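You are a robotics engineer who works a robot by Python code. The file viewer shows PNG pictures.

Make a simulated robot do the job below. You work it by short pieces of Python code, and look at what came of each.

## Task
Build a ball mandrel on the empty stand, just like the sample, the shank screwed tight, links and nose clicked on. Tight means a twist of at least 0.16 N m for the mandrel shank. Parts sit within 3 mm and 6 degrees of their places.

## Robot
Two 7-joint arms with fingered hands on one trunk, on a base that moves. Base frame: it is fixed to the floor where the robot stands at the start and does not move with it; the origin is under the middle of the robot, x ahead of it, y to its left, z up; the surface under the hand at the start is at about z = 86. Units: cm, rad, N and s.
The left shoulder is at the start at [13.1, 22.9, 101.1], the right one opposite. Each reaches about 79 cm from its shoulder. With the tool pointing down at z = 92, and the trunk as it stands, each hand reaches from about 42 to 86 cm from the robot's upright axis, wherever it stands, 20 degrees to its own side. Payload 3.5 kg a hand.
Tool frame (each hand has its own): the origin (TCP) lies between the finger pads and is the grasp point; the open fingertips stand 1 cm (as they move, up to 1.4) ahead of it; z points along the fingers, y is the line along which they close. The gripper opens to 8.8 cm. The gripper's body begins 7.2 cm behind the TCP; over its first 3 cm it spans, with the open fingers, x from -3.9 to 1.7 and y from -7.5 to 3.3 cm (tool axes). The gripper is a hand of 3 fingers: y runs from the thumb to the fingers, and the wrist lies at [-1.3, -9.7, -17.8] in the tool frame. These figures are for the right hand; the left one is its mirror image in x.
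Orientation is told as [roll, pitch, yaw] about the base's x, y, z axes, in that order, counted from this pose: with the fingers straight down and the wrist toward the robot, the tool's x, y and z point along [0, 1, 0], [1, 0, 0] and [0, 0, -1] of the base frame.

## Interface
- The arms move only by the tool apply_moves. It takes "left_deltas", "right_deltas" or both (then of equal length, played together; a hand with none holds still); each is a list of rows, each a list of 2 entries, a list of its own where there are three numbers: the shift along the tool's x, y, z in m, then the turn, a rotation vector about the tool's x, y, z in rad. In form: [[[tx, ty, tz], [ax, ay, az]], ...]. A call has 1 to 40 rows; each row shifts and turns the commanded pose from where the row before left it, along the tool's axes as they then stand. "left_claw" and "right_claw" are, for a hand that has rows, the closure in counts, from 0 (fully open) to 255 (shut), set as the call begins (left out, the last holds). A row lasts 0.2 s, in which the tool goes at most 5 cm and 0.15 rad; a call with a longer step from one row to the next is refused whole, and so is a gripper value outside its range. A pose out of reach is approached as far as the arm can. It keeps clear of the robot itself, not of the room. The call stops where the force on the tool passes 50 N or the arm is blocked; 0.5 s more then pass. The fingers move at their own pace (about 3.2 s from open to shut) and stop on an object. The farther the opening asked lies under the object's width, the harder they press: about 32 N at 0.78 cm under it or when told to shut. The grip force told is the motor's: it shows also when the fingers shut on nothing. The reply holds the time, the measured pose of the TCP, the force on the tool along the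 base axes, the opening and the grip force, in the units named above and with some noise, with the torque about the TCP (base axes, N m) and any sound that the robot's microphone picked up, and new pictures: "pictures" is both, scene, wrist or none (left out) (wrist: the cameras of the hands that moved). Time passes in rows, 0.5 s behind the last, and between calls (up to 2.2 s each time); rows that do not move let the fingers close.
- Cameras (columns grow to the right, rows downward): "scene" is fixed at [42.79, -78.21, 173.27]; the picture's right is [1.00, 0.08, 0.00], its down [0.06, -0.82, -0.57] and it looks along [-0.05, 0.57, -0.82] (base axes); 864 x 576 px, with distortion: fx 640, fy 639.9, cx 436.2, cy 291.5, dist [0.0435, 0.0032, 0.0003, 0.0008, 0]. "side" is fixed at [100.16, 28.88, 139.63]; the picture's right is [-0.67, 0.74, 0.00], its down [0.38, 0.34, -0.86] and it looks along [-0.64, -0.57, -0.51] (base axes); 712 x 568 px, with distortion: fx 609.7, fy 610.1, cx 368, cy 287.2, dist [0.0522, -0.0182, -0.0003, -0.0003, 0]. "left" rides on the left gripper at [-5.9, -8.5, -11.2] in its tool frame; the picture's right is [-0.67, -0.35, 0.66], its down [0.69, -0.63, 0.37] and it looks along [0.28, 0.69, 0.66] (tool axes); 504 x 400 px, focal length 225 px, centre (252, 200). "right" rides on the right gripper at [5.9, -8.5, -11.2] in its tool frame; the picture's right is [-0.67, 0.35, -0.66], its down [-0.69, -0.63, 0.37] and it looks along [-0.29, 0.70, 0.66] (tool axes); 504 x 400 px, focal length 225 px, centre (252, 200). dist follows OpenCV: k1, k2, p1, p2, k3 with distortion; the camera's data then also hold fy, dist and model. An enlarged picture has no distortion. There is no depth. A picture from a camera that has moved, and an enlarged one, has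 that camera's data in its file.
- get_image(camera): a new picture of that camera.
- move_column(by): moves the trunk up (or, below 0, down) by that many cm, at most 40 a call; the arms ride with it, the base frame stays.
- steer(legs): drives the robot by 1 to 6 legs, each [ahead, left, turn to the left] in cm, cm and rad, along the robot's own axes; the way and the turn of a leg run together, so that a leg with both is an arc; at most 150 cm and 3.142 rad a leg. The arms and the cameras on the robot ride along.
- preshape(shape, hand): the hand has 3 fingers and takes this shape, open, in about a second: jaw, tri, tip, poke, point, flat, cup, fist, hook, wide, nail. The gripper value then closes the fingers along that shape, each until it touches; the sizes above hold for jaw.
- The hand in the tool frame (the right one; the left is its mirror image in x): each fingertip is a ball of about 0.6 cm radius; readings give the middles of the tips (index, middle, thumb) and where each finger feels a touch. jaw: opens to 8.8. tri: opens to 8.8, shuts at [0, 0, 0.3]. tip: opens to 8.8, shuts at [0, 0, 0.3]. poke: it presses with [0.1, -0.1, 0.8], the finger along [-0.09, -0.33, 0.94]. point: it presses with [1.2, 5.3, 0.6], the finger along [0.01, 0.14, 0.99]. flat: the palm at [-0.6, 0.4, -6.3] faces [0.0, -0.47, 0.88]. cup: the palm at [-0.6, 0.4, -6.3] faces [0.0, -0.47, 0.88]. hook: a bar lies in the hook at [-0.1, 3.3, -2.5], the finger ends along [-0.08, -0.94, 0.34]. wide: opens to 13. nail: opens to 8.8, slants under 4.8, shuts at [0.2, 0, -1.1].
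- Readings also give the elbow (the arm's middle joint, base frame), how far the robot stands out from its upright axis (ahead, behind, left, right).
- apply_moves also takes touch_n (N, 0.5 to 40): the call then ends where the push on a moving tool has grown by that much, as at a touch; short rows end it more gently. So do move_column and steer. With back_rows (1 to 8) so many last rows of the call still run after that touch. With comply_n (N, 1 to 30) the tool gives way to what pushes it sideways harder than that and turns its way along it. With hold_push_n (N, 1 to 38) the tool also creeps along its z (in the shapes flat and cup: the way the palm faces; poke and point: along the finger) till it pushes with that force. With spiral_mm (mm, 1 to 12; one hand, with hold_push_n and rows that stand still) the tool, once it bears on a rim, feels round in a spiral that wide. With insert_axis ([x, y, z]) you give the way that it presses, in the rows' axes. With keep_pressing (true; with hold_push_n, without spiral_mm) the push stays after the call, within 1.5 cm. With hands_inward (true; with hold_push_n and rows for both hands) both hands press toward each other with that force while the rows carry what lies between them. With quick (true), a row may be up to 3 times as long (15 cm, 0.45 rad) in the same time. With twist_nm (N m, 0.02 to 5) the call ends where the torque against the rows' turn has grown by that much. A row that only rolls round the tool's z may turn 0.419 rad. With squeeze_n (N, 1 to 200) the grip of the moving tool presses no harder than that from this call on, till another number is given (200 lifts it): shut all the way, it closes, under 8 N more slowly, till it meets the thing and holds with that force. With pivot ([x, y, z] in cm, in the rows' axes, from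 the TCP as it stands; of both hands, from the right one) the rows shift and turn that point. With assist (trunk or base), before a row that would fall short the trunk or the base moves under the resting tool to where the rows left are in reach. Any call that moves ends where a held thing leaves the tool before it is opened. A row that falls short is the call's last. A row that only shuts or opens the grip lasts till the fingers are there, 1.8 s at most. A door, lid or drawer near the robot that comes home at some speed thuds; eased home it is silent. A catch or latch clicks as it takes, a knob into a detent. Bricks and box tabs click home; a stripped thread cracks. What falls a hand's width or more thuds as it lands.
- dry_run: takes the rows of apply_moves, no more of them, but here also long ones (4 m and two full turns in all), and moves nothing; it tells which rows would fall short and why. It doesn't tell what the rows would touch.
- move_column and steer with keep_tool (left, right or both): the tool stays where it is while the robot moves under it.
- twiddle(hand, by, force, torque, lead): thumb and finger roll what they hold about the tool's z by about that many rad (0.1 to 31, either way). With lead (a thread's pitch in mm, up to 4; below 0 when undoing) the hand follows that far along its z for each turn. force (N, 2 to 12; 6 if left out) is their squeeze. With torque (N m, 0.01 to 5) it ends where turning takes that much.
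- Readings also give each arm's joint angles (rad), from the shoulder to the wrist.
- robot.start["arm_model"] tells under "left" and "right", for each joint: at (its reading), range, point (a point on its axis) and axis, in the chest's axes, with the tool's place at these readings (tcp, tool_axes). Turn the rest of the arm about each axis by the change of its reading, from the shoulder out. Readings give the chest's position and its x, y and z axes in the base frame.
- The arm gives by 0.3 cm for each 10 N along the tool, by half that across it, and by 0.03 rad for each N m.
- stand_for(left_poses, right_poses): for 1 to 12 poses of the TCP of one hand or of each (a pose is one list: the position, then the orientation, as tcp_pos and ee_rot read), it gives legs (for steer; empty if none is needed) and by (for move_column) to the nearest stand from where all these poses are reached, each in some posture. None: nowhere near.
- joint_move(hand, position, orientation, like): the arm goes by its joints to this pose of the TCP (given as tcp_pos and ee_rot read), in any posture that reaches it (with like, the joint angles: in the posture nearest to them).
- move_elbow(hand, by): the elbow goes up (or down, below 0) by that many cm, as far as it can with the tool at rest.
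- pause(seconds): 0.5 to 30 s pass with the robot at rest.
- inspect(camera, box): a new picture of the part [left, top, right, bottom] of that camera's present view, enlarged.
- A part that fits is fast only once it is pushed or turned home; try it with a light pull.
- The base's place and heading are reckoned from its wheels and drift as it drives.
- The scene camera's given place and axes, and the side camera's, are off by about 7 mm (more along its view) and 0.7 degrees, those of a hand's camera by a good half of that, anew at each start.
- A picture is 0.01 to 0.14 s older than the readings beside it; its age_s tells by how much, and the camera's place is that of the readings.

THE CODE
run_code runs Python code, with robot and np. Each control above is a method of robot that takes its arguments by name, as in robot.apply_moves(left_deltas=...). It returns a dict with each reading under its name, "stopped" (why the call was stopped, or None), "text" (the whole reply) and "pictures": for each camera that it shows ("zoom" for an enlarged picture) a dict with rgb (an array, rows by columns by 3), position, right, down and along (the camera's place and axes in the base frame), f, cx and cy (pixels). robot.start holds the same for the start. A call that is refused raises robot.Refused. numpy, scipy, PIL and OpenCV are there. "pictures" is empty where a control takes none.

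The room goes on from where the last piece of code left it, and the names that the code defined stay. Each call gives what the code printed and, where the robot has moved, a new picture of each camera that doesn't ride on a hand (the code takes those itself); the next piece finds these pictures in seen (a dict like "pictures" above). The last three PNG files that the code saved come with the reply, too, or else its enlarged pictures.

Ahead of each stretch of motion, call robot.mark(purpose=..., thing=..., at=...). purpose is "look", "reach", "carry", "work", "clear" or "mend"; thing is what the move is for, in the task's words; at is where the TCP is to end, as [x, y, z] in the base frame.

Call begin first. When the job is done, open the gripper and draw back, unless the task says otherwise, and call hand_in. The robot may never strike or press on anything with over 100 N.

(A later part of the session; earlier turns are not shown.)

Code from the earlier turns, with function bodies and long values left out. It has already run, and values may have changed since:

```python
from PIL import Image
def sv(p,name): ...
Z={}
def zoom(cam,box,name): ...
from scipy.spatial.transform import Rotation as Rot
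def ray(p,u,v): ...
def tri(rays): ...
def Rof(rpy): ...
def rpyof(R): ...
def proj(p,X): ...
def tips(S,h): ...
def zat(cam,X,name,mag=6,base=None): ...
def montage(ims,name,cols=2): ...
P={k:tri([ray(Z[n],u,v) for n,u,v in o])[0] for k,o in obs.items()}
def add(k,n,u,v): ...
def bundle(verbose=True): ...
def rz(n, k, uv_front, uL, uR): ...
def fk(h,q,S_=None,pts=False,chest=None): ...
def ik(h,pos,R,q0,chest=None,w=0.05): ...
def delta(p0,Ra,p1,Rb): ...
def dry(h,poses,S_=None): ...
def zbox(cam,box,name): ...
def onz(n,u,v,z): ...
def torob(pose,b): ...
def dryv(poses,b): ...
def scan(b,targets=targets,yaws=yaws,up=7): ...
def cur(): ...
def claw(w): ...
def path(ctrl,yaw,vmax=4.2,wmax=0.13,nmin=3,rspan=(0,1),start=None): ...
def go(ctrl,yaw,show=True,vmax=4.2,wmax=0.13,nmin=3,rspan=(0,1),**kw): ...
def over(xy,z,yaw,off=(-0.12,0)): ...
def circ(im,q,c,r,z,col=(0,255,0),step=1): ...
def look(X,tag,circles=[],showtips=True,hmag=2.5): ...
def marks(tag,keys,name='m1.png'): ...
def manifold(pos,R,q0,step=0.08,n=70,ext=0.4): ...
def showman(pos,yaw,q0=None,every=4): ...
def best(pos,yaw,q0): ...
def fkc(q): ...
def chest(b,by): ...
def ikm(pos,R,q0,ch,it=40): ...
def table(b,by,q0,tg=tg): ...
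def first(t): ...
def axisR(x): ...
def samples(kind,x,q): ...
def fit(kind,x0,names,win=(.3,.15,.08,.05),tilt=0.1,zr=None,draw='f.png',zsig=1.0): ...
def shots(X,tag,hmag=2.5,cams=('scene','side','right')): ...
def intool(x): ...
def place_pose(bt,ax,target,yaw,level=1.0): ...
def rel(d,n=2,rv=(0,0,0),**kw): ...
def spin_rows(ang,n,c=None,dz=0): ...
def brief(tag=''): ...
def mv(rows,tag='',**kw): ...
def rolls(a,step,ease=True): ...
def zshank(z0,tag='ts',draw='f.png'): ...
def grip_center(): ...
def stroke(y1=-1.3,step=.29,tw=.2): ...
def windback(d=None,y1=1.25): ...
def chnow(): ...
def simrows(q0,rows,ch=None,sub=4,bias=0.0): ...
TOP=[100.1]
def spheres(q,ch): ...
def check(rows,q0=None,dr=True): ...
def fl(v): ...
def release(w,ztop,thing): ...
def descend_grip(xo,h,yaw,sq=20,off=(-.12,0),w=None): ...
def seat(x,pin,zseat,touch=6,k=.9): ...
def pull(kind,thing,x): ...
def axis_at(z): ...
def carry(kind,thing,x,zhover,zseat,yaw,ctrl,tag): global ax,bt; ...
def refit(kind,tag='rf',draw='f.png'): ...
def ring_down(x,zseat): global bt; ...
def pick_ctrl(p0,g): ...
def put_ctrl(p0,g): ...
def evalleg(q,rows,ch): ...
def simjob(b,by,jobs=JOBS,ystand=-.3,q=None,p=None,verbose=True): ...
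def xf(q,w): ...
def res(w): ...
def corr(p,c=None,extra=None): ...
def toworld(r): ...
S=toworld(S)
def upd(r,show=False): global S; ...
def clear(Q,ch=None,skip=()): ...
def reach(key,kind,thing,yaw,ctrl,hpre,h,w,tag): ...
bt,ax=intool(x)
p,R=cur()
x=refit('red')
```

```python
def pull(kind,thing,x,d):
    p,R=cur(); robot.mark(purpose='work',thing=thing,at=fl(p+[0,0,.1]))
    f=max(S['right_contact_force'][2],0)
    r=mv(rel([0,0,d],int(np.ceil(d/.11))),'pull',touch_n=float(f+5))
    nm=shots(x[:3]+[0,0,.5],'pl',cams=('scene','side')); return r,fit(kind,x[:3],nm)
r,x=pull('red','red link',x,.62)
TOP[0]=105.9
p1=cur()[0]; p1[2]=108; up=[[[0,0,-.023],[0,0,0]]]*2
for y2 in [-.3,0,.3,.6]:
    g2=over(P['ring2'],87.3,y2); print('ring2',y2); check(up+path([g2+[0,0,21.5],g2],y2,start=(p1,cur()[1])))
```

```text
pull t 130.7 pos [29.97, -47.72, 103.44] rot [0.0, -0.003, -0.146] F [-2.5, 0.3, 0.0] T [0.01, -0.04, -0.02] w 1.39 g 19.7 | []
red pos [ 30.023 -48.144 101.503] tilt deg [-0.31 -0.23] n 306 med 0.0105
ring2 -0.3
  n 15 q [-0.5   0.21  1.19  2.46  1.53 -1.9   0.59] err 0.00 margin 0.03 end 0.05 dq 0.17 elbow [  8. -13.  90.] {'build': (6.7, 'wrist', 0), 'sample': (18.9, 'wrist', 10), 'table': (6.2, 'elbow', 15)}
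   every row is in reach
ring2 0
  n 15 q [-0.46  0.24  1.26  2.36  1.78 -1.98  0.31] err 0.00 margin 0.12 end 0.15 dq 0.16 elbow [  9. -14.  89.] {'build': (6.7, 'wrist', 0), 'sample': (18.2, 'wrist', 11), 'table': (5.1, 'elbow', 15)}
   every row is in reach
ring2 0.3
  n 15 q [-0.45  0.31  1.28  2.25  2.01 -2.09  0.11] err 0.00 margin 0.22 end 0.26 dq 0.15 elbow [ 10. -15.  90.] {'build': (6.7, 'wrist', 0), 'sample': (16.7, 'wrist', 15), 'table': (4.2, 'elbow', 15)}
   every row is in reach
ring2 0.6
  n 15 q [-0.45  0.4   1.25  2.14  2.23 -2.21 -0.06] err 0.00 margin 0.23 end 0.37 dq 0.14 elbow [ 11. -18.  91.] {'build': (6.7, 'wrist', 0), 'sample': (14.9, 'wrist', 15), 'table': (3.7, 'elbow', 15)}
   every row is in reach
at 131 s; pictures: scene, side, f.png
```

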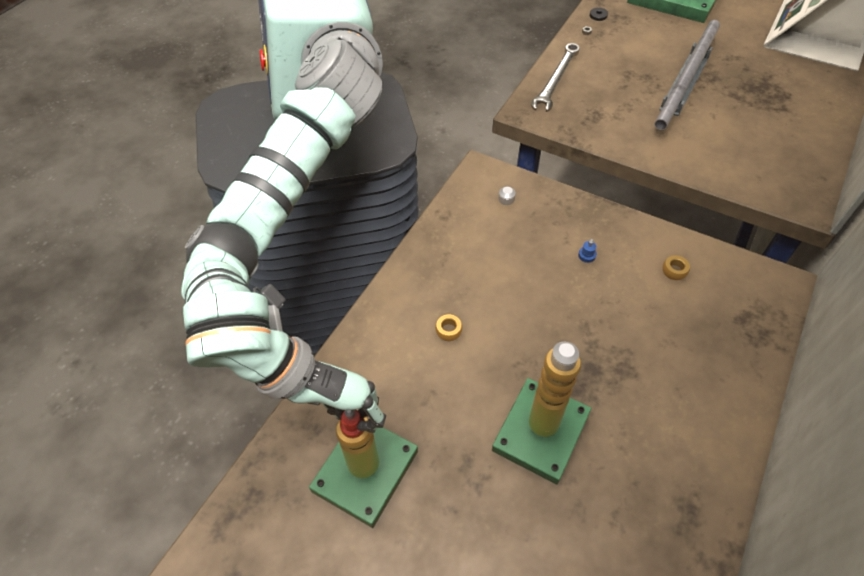

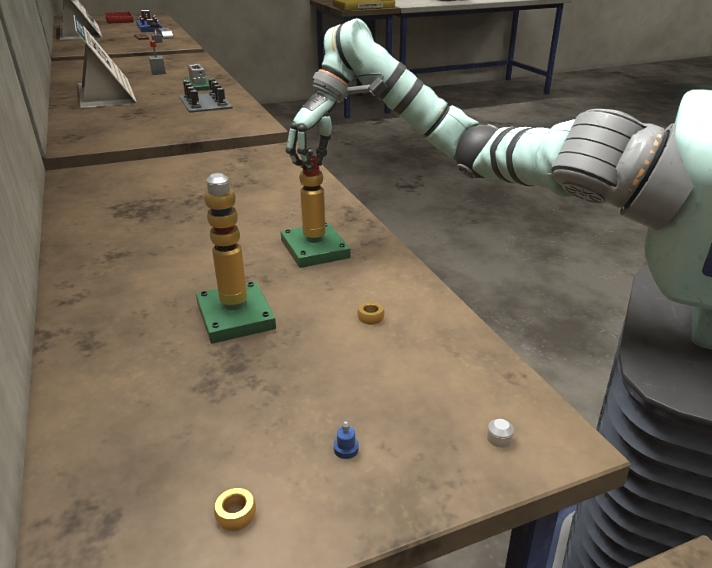

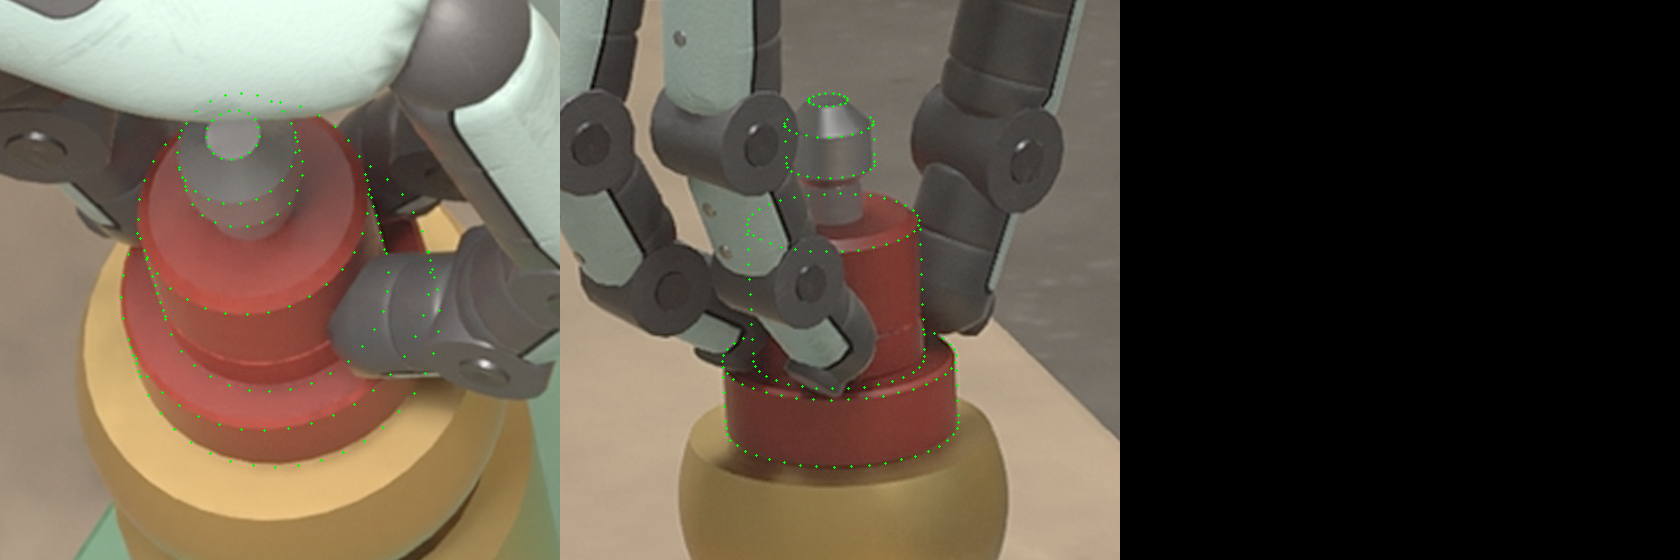

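```python
r=mv(rel([0,0,.3],3),'pull',touch_n=6)
nm=shots(x[:3]+[0,0,.5],'pl',cams=('scene','side')); x=fit('red',x[:3],nm)
if x[2]<101.57 and 'heard' not in r['text']:
    release(4.2,107.9,'red link')
    x,xh=reach('ring2','ring','second ball',-.1,lambda p0,g:[np.array([g[0],g[1],p0[2]+.8]),g],6.0,1.17,5.9,'e1')
```

```text
pull t 131.7 pos [30.11, -47.78, 103.6] rot [0.003, 0.0, -0.145] F [-0.6, 1.4, -2.9] T [-0.02, 0.0, 0.01] w 1.38 g 20.0 | ['heard: pop']
red pos [ 30.103 -48.184 101.647] tilt deg [1.37 1.57] n 301 med 0.0095
at 132 s; pictures: scene, side, f.png
```

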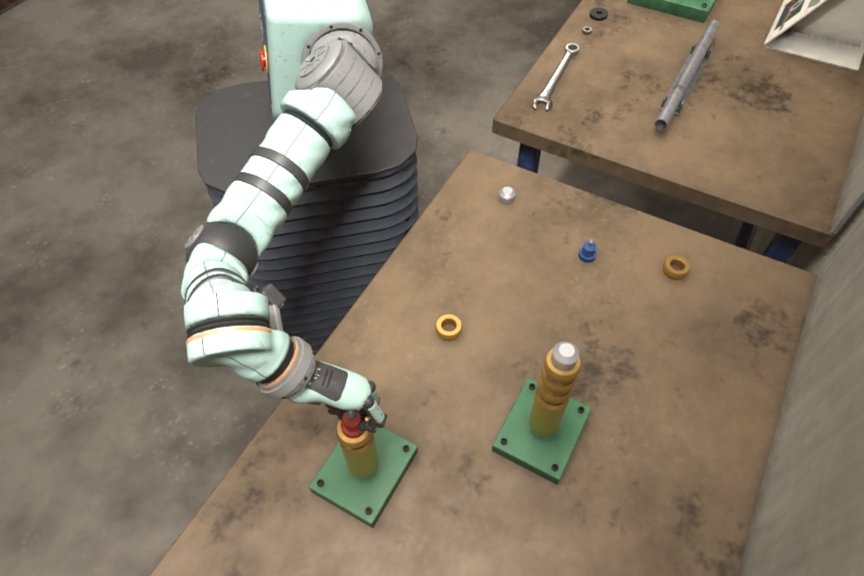

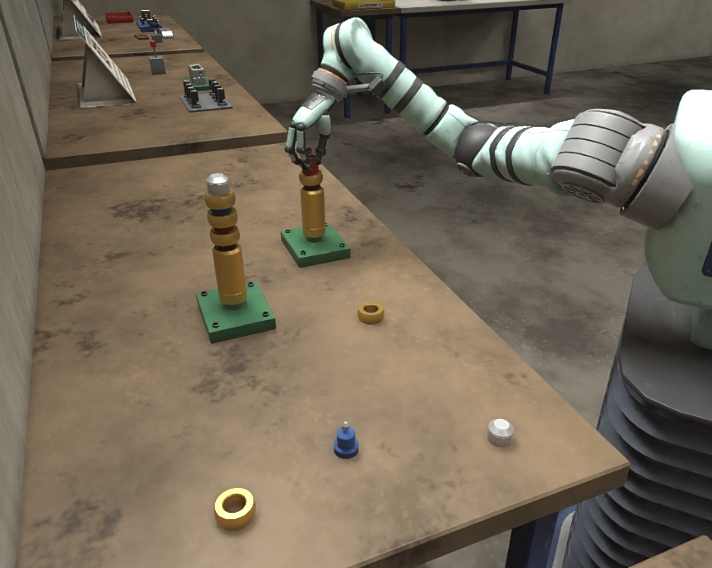

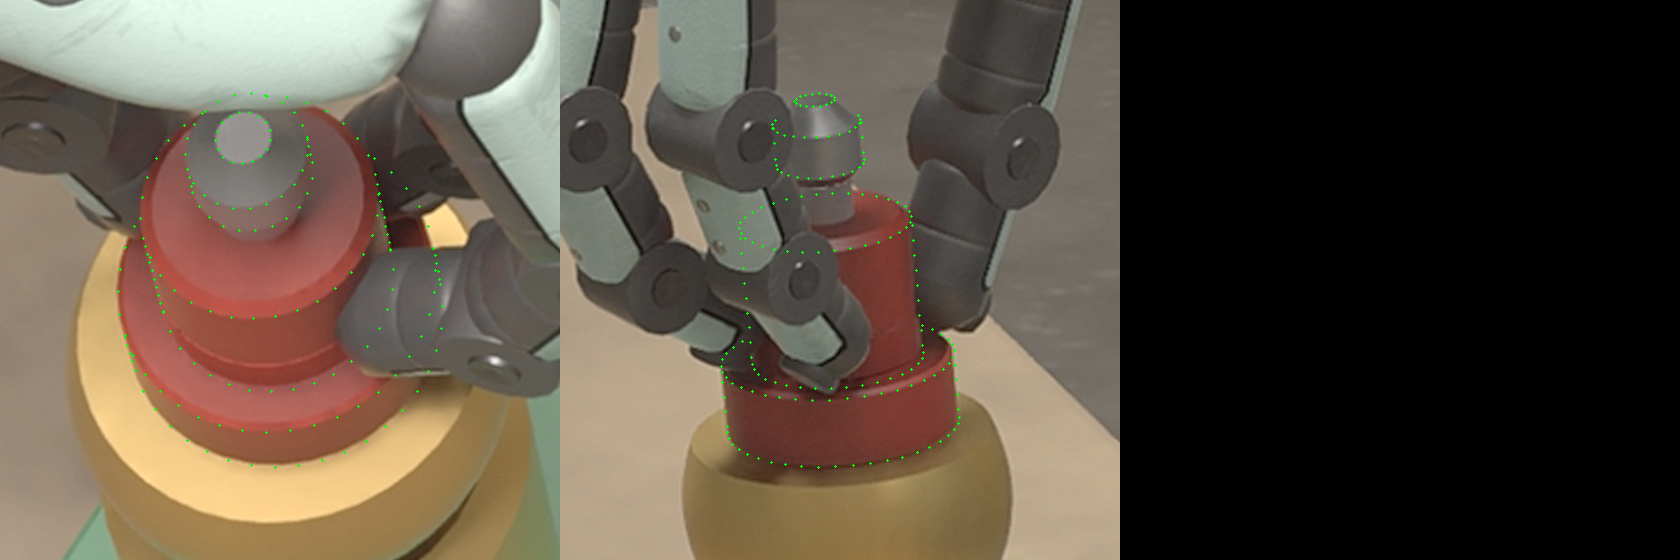

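```python
nm=shots(axis_at(100),'pp',2.5)
xr=fit('ring',axis_at(99.75),nm[:2],draw='f2.png')
im=Z['pp_side']['rgb']; Image.fromarray(im[120:450,180:530]).resize((1050,990),Image.BICUBIC).save('a.png')
Image.fromarray(Z['pp_right']['rgb']).resize((1008,800),Image.BICUBIC).save('b.png')
xk=fit('black',axis_at(98.75),nm[1:2],zr=(0,.8),draw=None,tilt=.02)
```

```text
ring pos [ 30.033 -48.21   99.754] tilt deg [0.62 1.13] n 203 med 0.0095
black pos [ 30.214 -47.961  98.506] tilt deg [ 1.82 -2.15] n 27 med 0.0126
at 132 s; pictures: f2.png, a.png, b.png
```

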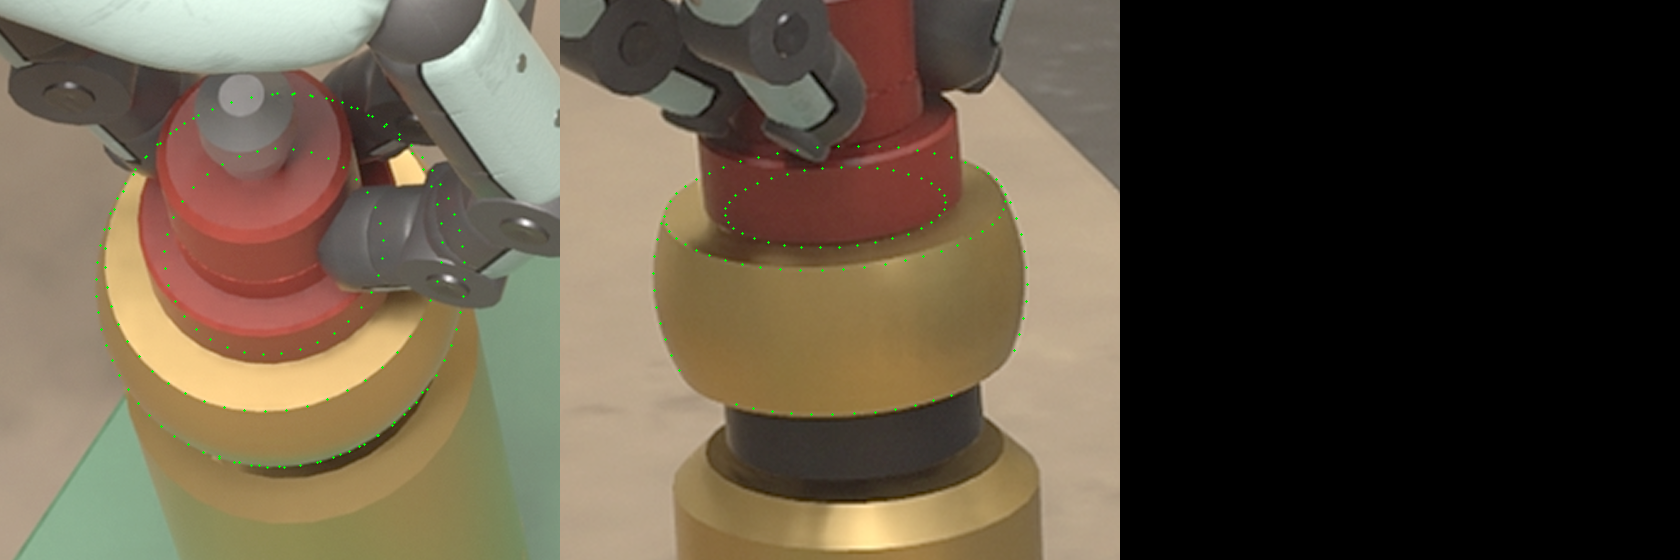

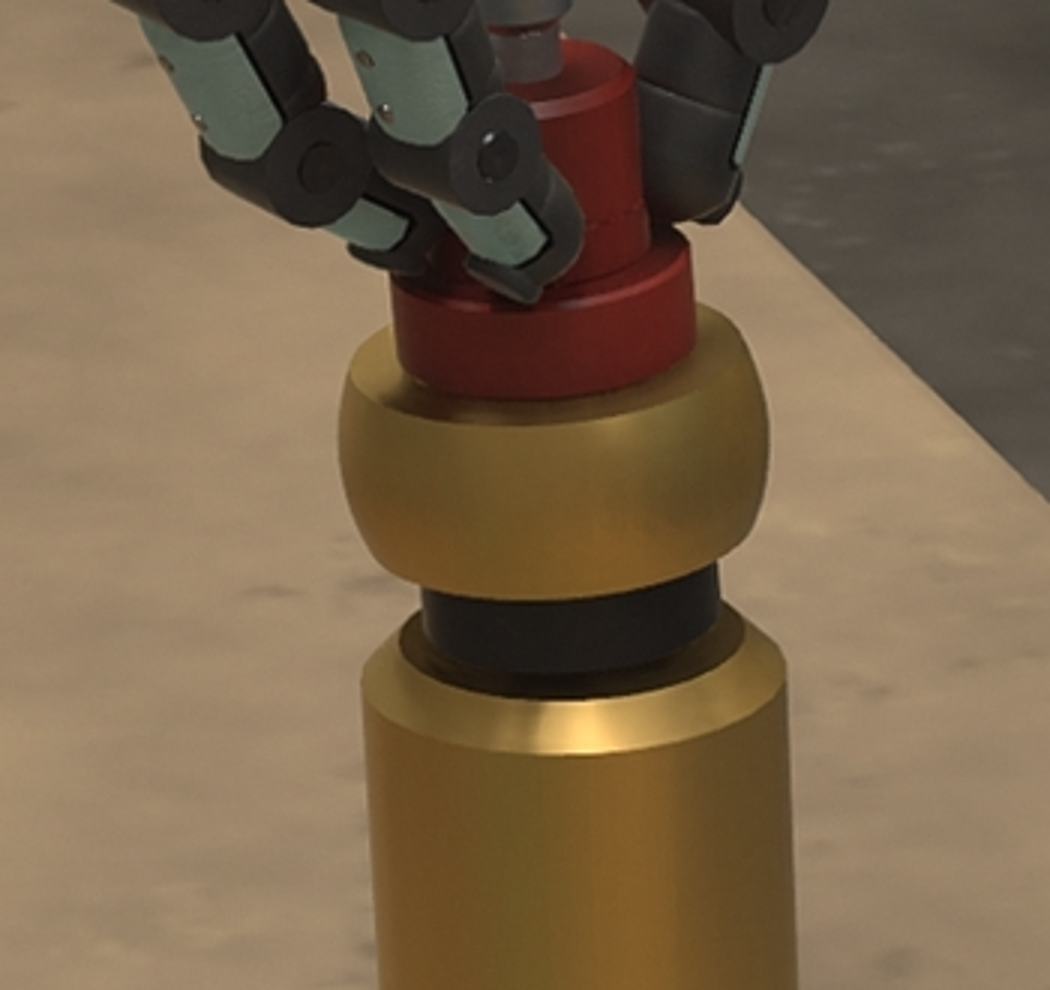

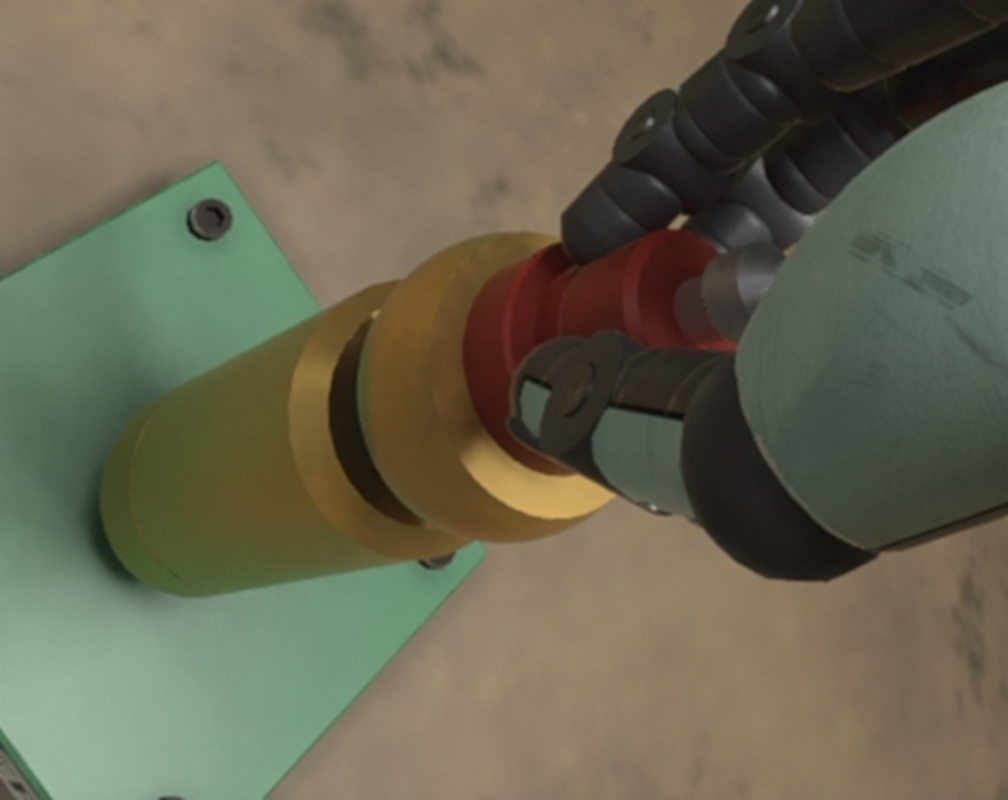

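```python
p,R=cur(); robot.mark(purpose='mend',thing='black link',at=fl(p+[0,0,1.55]))
bt,_=intool(x)
r=mv(rel([-.06,.04,1.55],5),'lift')
x=refit('red'); nm=['rf_scene','rf_side']
a=axisR(x)[:,2]; print('black bottom',x[:3]-2.9*a)
xr=fit('ring',np.r_[x[:3]-1.89*a,x[3:]],nm,draw='f2.png',tilt=.01); print('black bottom',xr[:3]-1.0*a,'pin',axis_at(100.05))
```

```text
lift t 133.1 pos [30.11, -47.78, 105.14] rot [0.003, 0.0, -0.145] F [0.5, -0.2, -3.1] T [0.0, 0.03, 0.0] w 1.32 g 20.1 | []
red pos [ 30.059 -48.157 103.193] tilt deg [2.29 1.2 ] n 310 med 0.0092
   off [-0.047  0.029  0.   ]
black bottom [ 29.999 -48.042 100.296]
ring pos [ 30.01  -48.144 101.313] tilt deg [1.83 0.75] n 200 med 0.0091
black bottom [ 29.989 -48.104 100.314] pin [ 30.012 -48.143 100.05 ]
at 133 s; pictures: scene, side, f.png, f2.png
```

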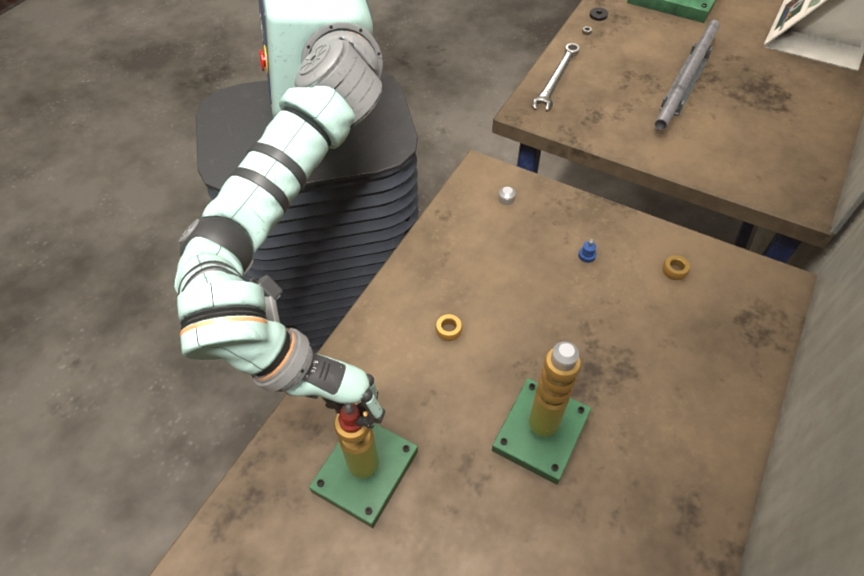

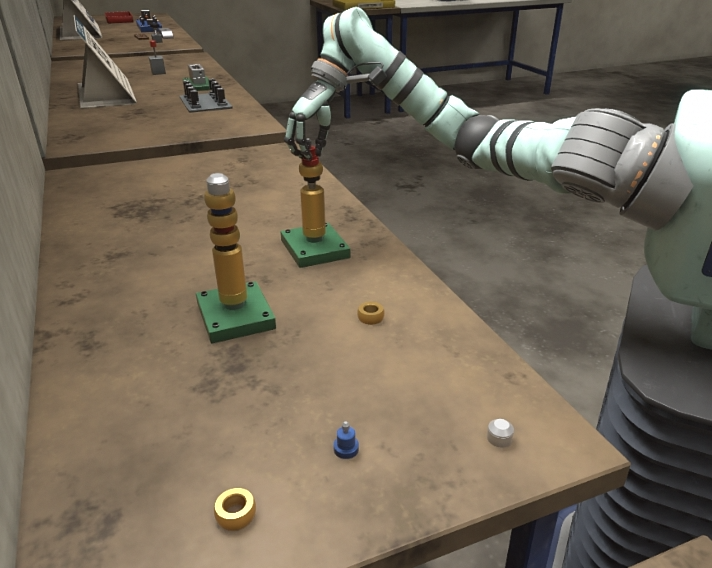

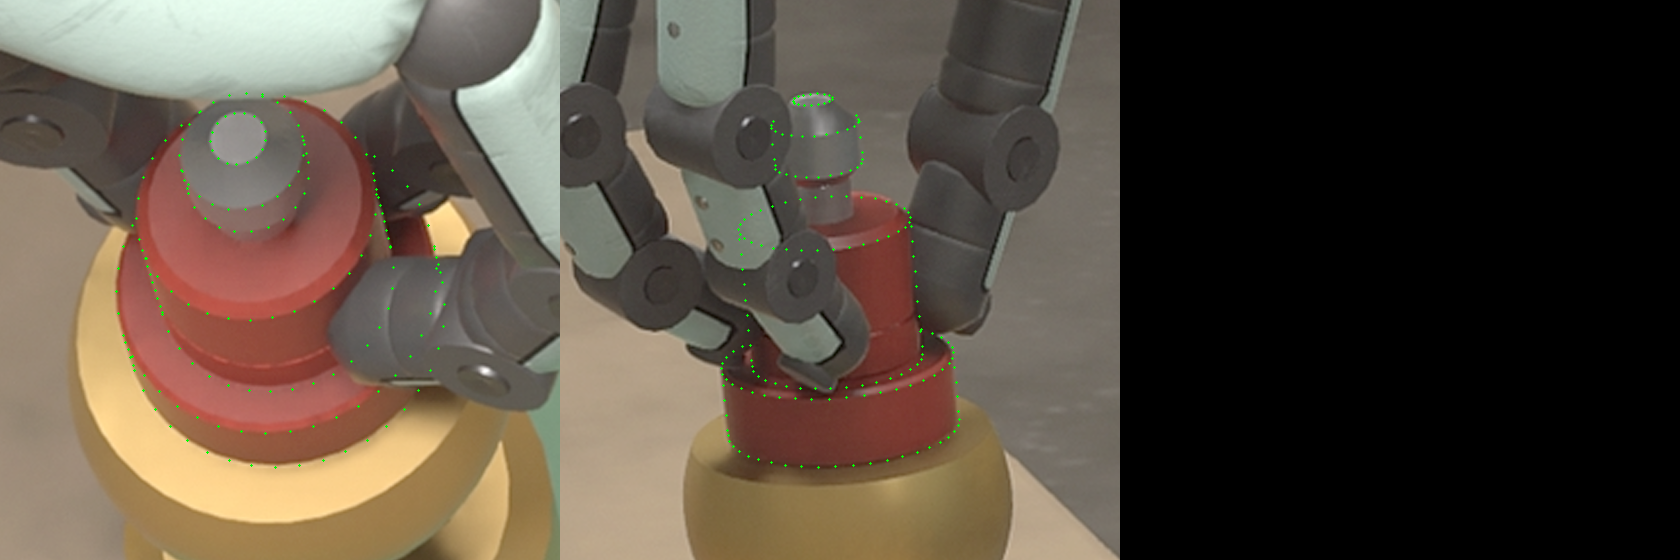

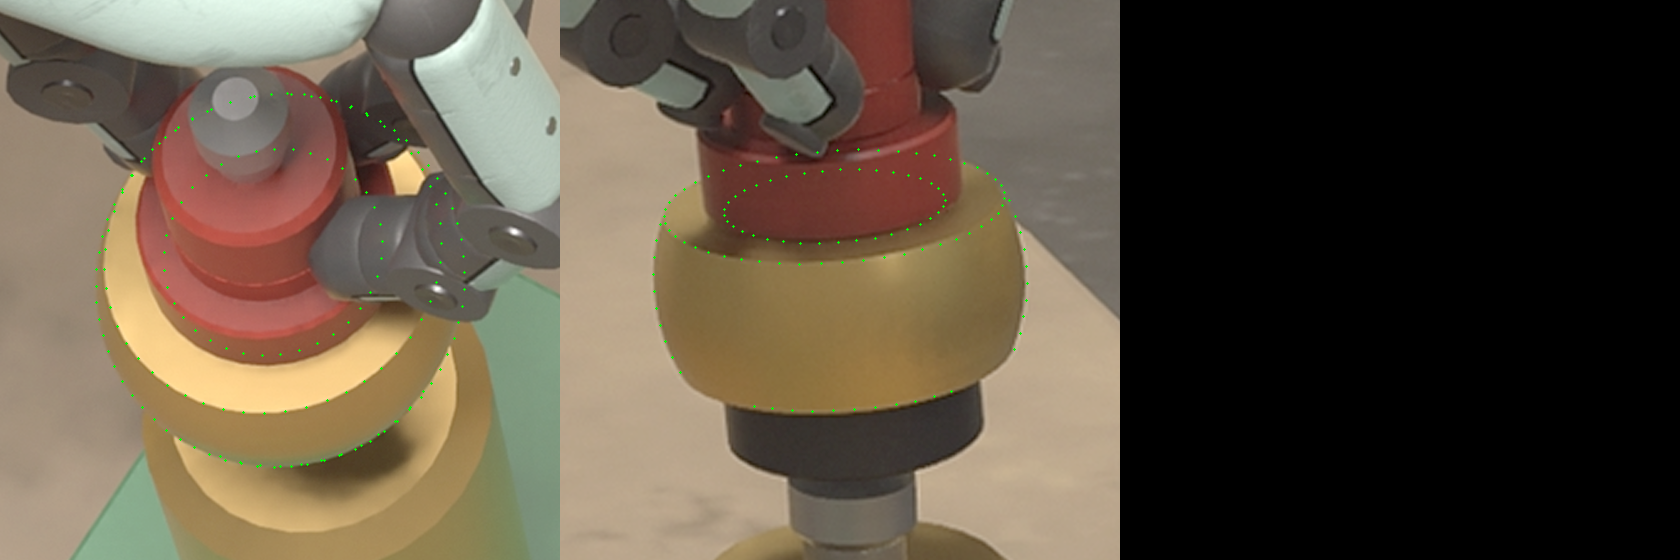

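```python
p,R=cur(); robot.mark(purpose='mend',thing='black link',at=fl([p[0],p[1],103.3]))
w=np.radians([-2.2,-1.0,0]); d=np.cross(w,[0,0,4.85])+[.02,-.07,-.1]
r1=rel(d,1,rv=w); R1=Rot.from_rotvec(w).as_matrix()@R
down=lambda dz,n,R1:[[list(map(float,R1.T@np.array([0,0,-dz/n])/100)),[0,0,0]]]*n
r=mv(r1+down(1.4,5,R1)+down(.95,6,R1),'press',touch_n=20)
x=refit('red')
```

```text
press t 135.6 pos [30.02, -47.55, 103.41] rot [-0.044, -0.025, -0.148] F [-0.9, -3.5, 8.5] T [-0.02, -0.01, 0.04] w 1.4 g 20.1 | []
red pos [ 30.007 -48.068 101.516] tilt deg [-1.22 -0.07] n 306 med 0.0094
   off [ 0.005 -0.068  0.   ]
at 136 s; pictures: scene, side, f.png
```

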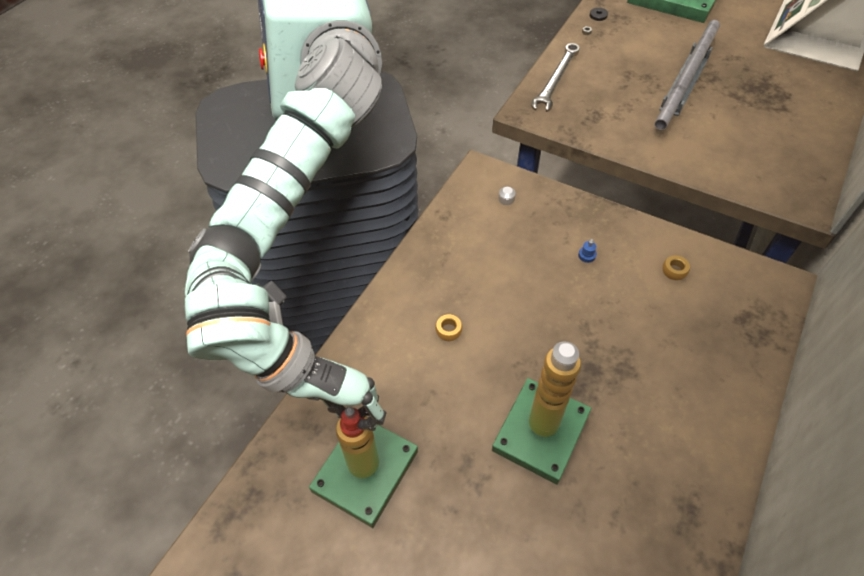

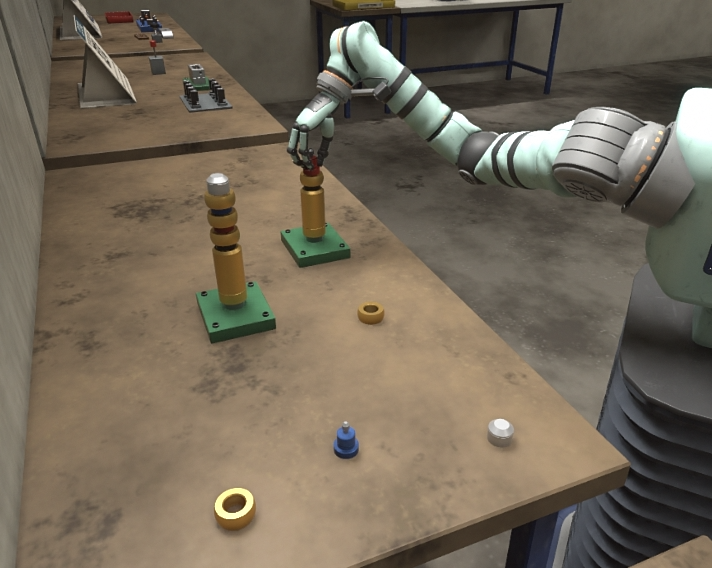

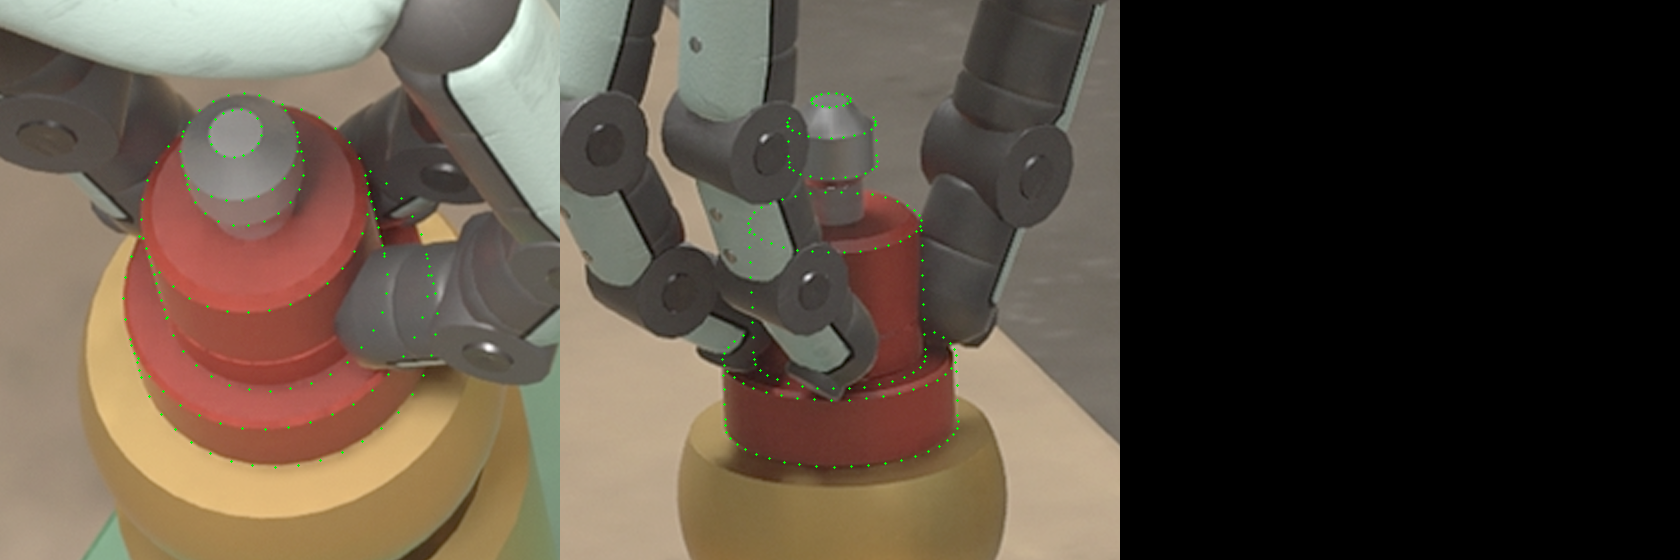

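```python
r=mv(rel([0,-.16,-.12],1)+rel([0,0,-.55],4),'press',touch_n=14)
x=refit('red')
```

```text
press t 137.1 pos [30.03, -47.82, 103.48] rot [-0.042, -0.023, -0.15] F [0.5, 2.4, 4.3] T [0.02, -0.01, 0.0] w 1.28 g 20.2 | ["stopped in row 5 (right hand): the force on the tool changed by as much as was asked; the commanded pose now lies on the row's line, as far along as the tool got"]
red pos [ 30.057 -48.255 101.535] tilt deg [2.39 1.07] n 301 med 0.0094
   off [-0.045  0.119  0.   ]
at 137 s; pictures: scene, side, f.png
```

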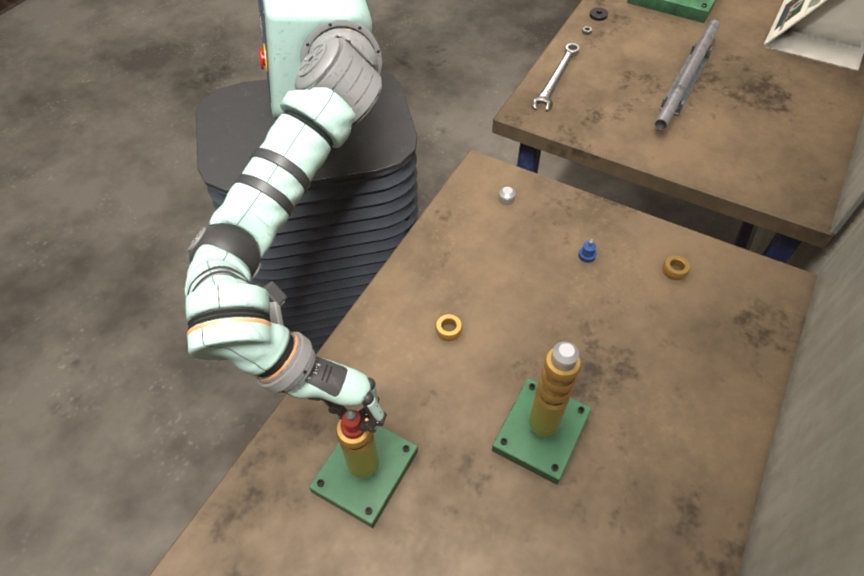

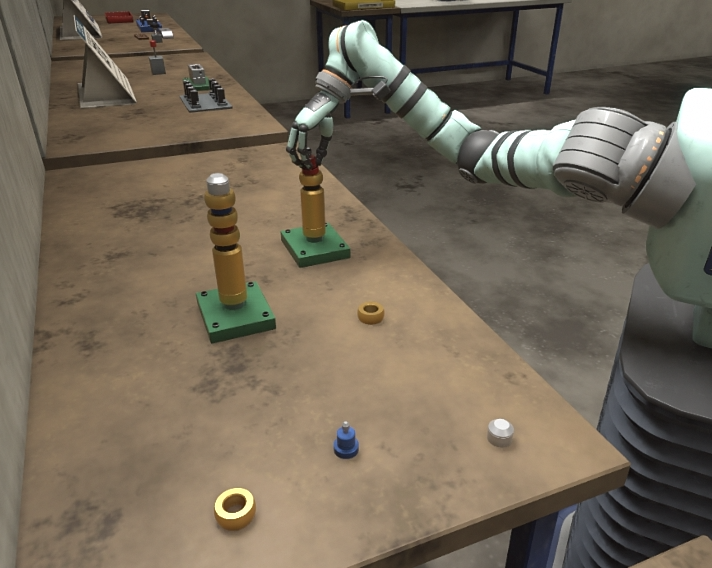

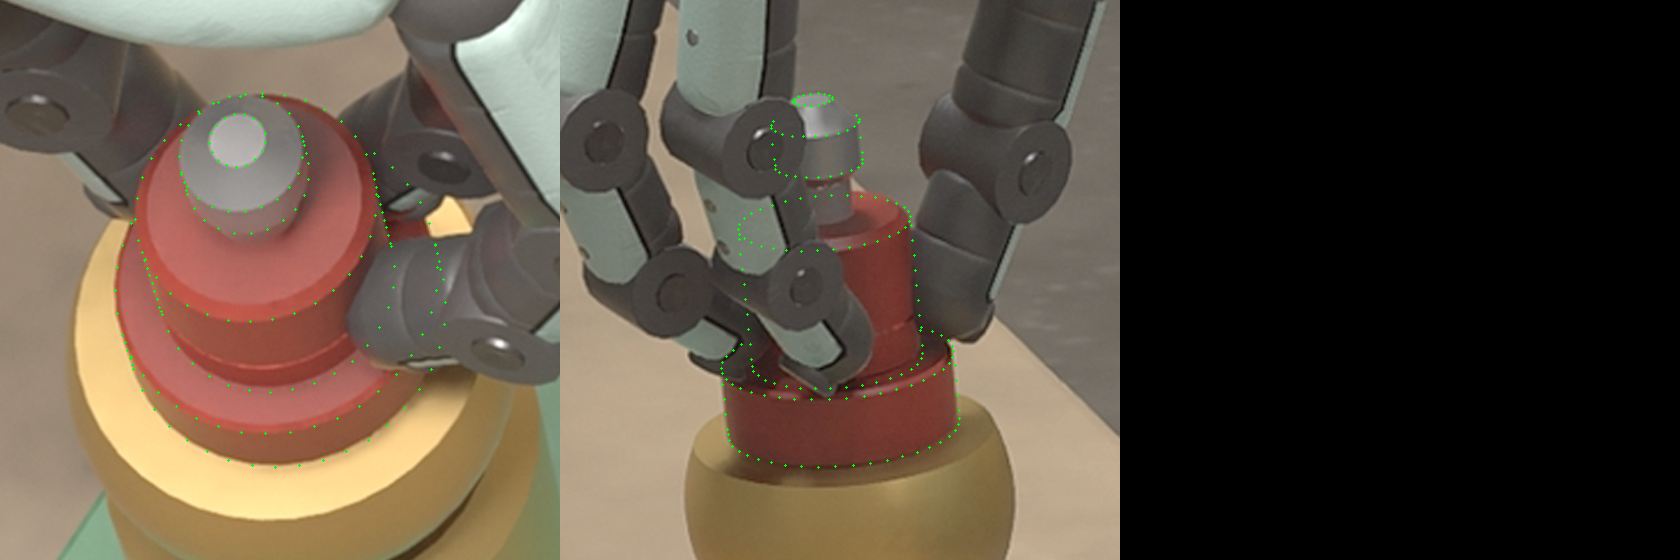

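```python
p,R=cur(); robot.mark(purpose='mend',thing='black link',at=fl(p+[0,0,4]))
bt,_=intool(x)
r=mv(rel([0,.08,.5],2)+rel([0,0,3.7],5),'lift')
def group():
    x=refit('red'); a=axisR(x)[:,2]; b1=x[:3]-2.9*a
    xr=fit('ring',np.r_[x[:3]-1.89*a,x[3:]],['rf_scene','rf_side'],draw='f2.png',tilt=.01); b2=xr[:3]-1.0*a; print('black bottom',b1,b2,'pin',axis_at(100.05)); return x,b1,b2
x,b1,b2=group(); print(S['right_fingertips'],S['right_touch'],intool(x))
```

```text
lift t 139.1 pos [30.11, -47.62, 105.96] rot [-0.039, -0.024, -0.15] F [-0.6, -0.6, 0.4] T [-0.02, 0.0, -0.02] w 0.01 g 20.6 | ['stopped in row 6 (right hand): the held thing left the tool; the commanded pose is now the measured one']
red pos [ 30.343 -48.116 104.006] tilt deg [-0.33 -2.85] n 165 med 0.0208
   off [-0.331 -0.009  0.   ]
ring pos [ 30.602 -48.137 102.071] tilt deg [-0.76 -2.14] n 97 med 0.0165
black bottom [ 30.488 -48.133 101.11 ] [ 30.651 -48.143 101.072] pin [ 30.012 -48.143 100.05 ]
[[0.64, 0.17, 0.25], [-0.99, 0.73, 0.23], [-0.2, 0.38, 0.08]] [[0.15, 0.68, 0.3], [-0.71, 1.25, 0.3], [-0.18, -0.77, 0.18]] (array([-0.379,  0.258,  1.977]), array([-0.041, -0.026, -0.999]))
at 139 s; pictures: scene, side, f.png, f2.png
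```

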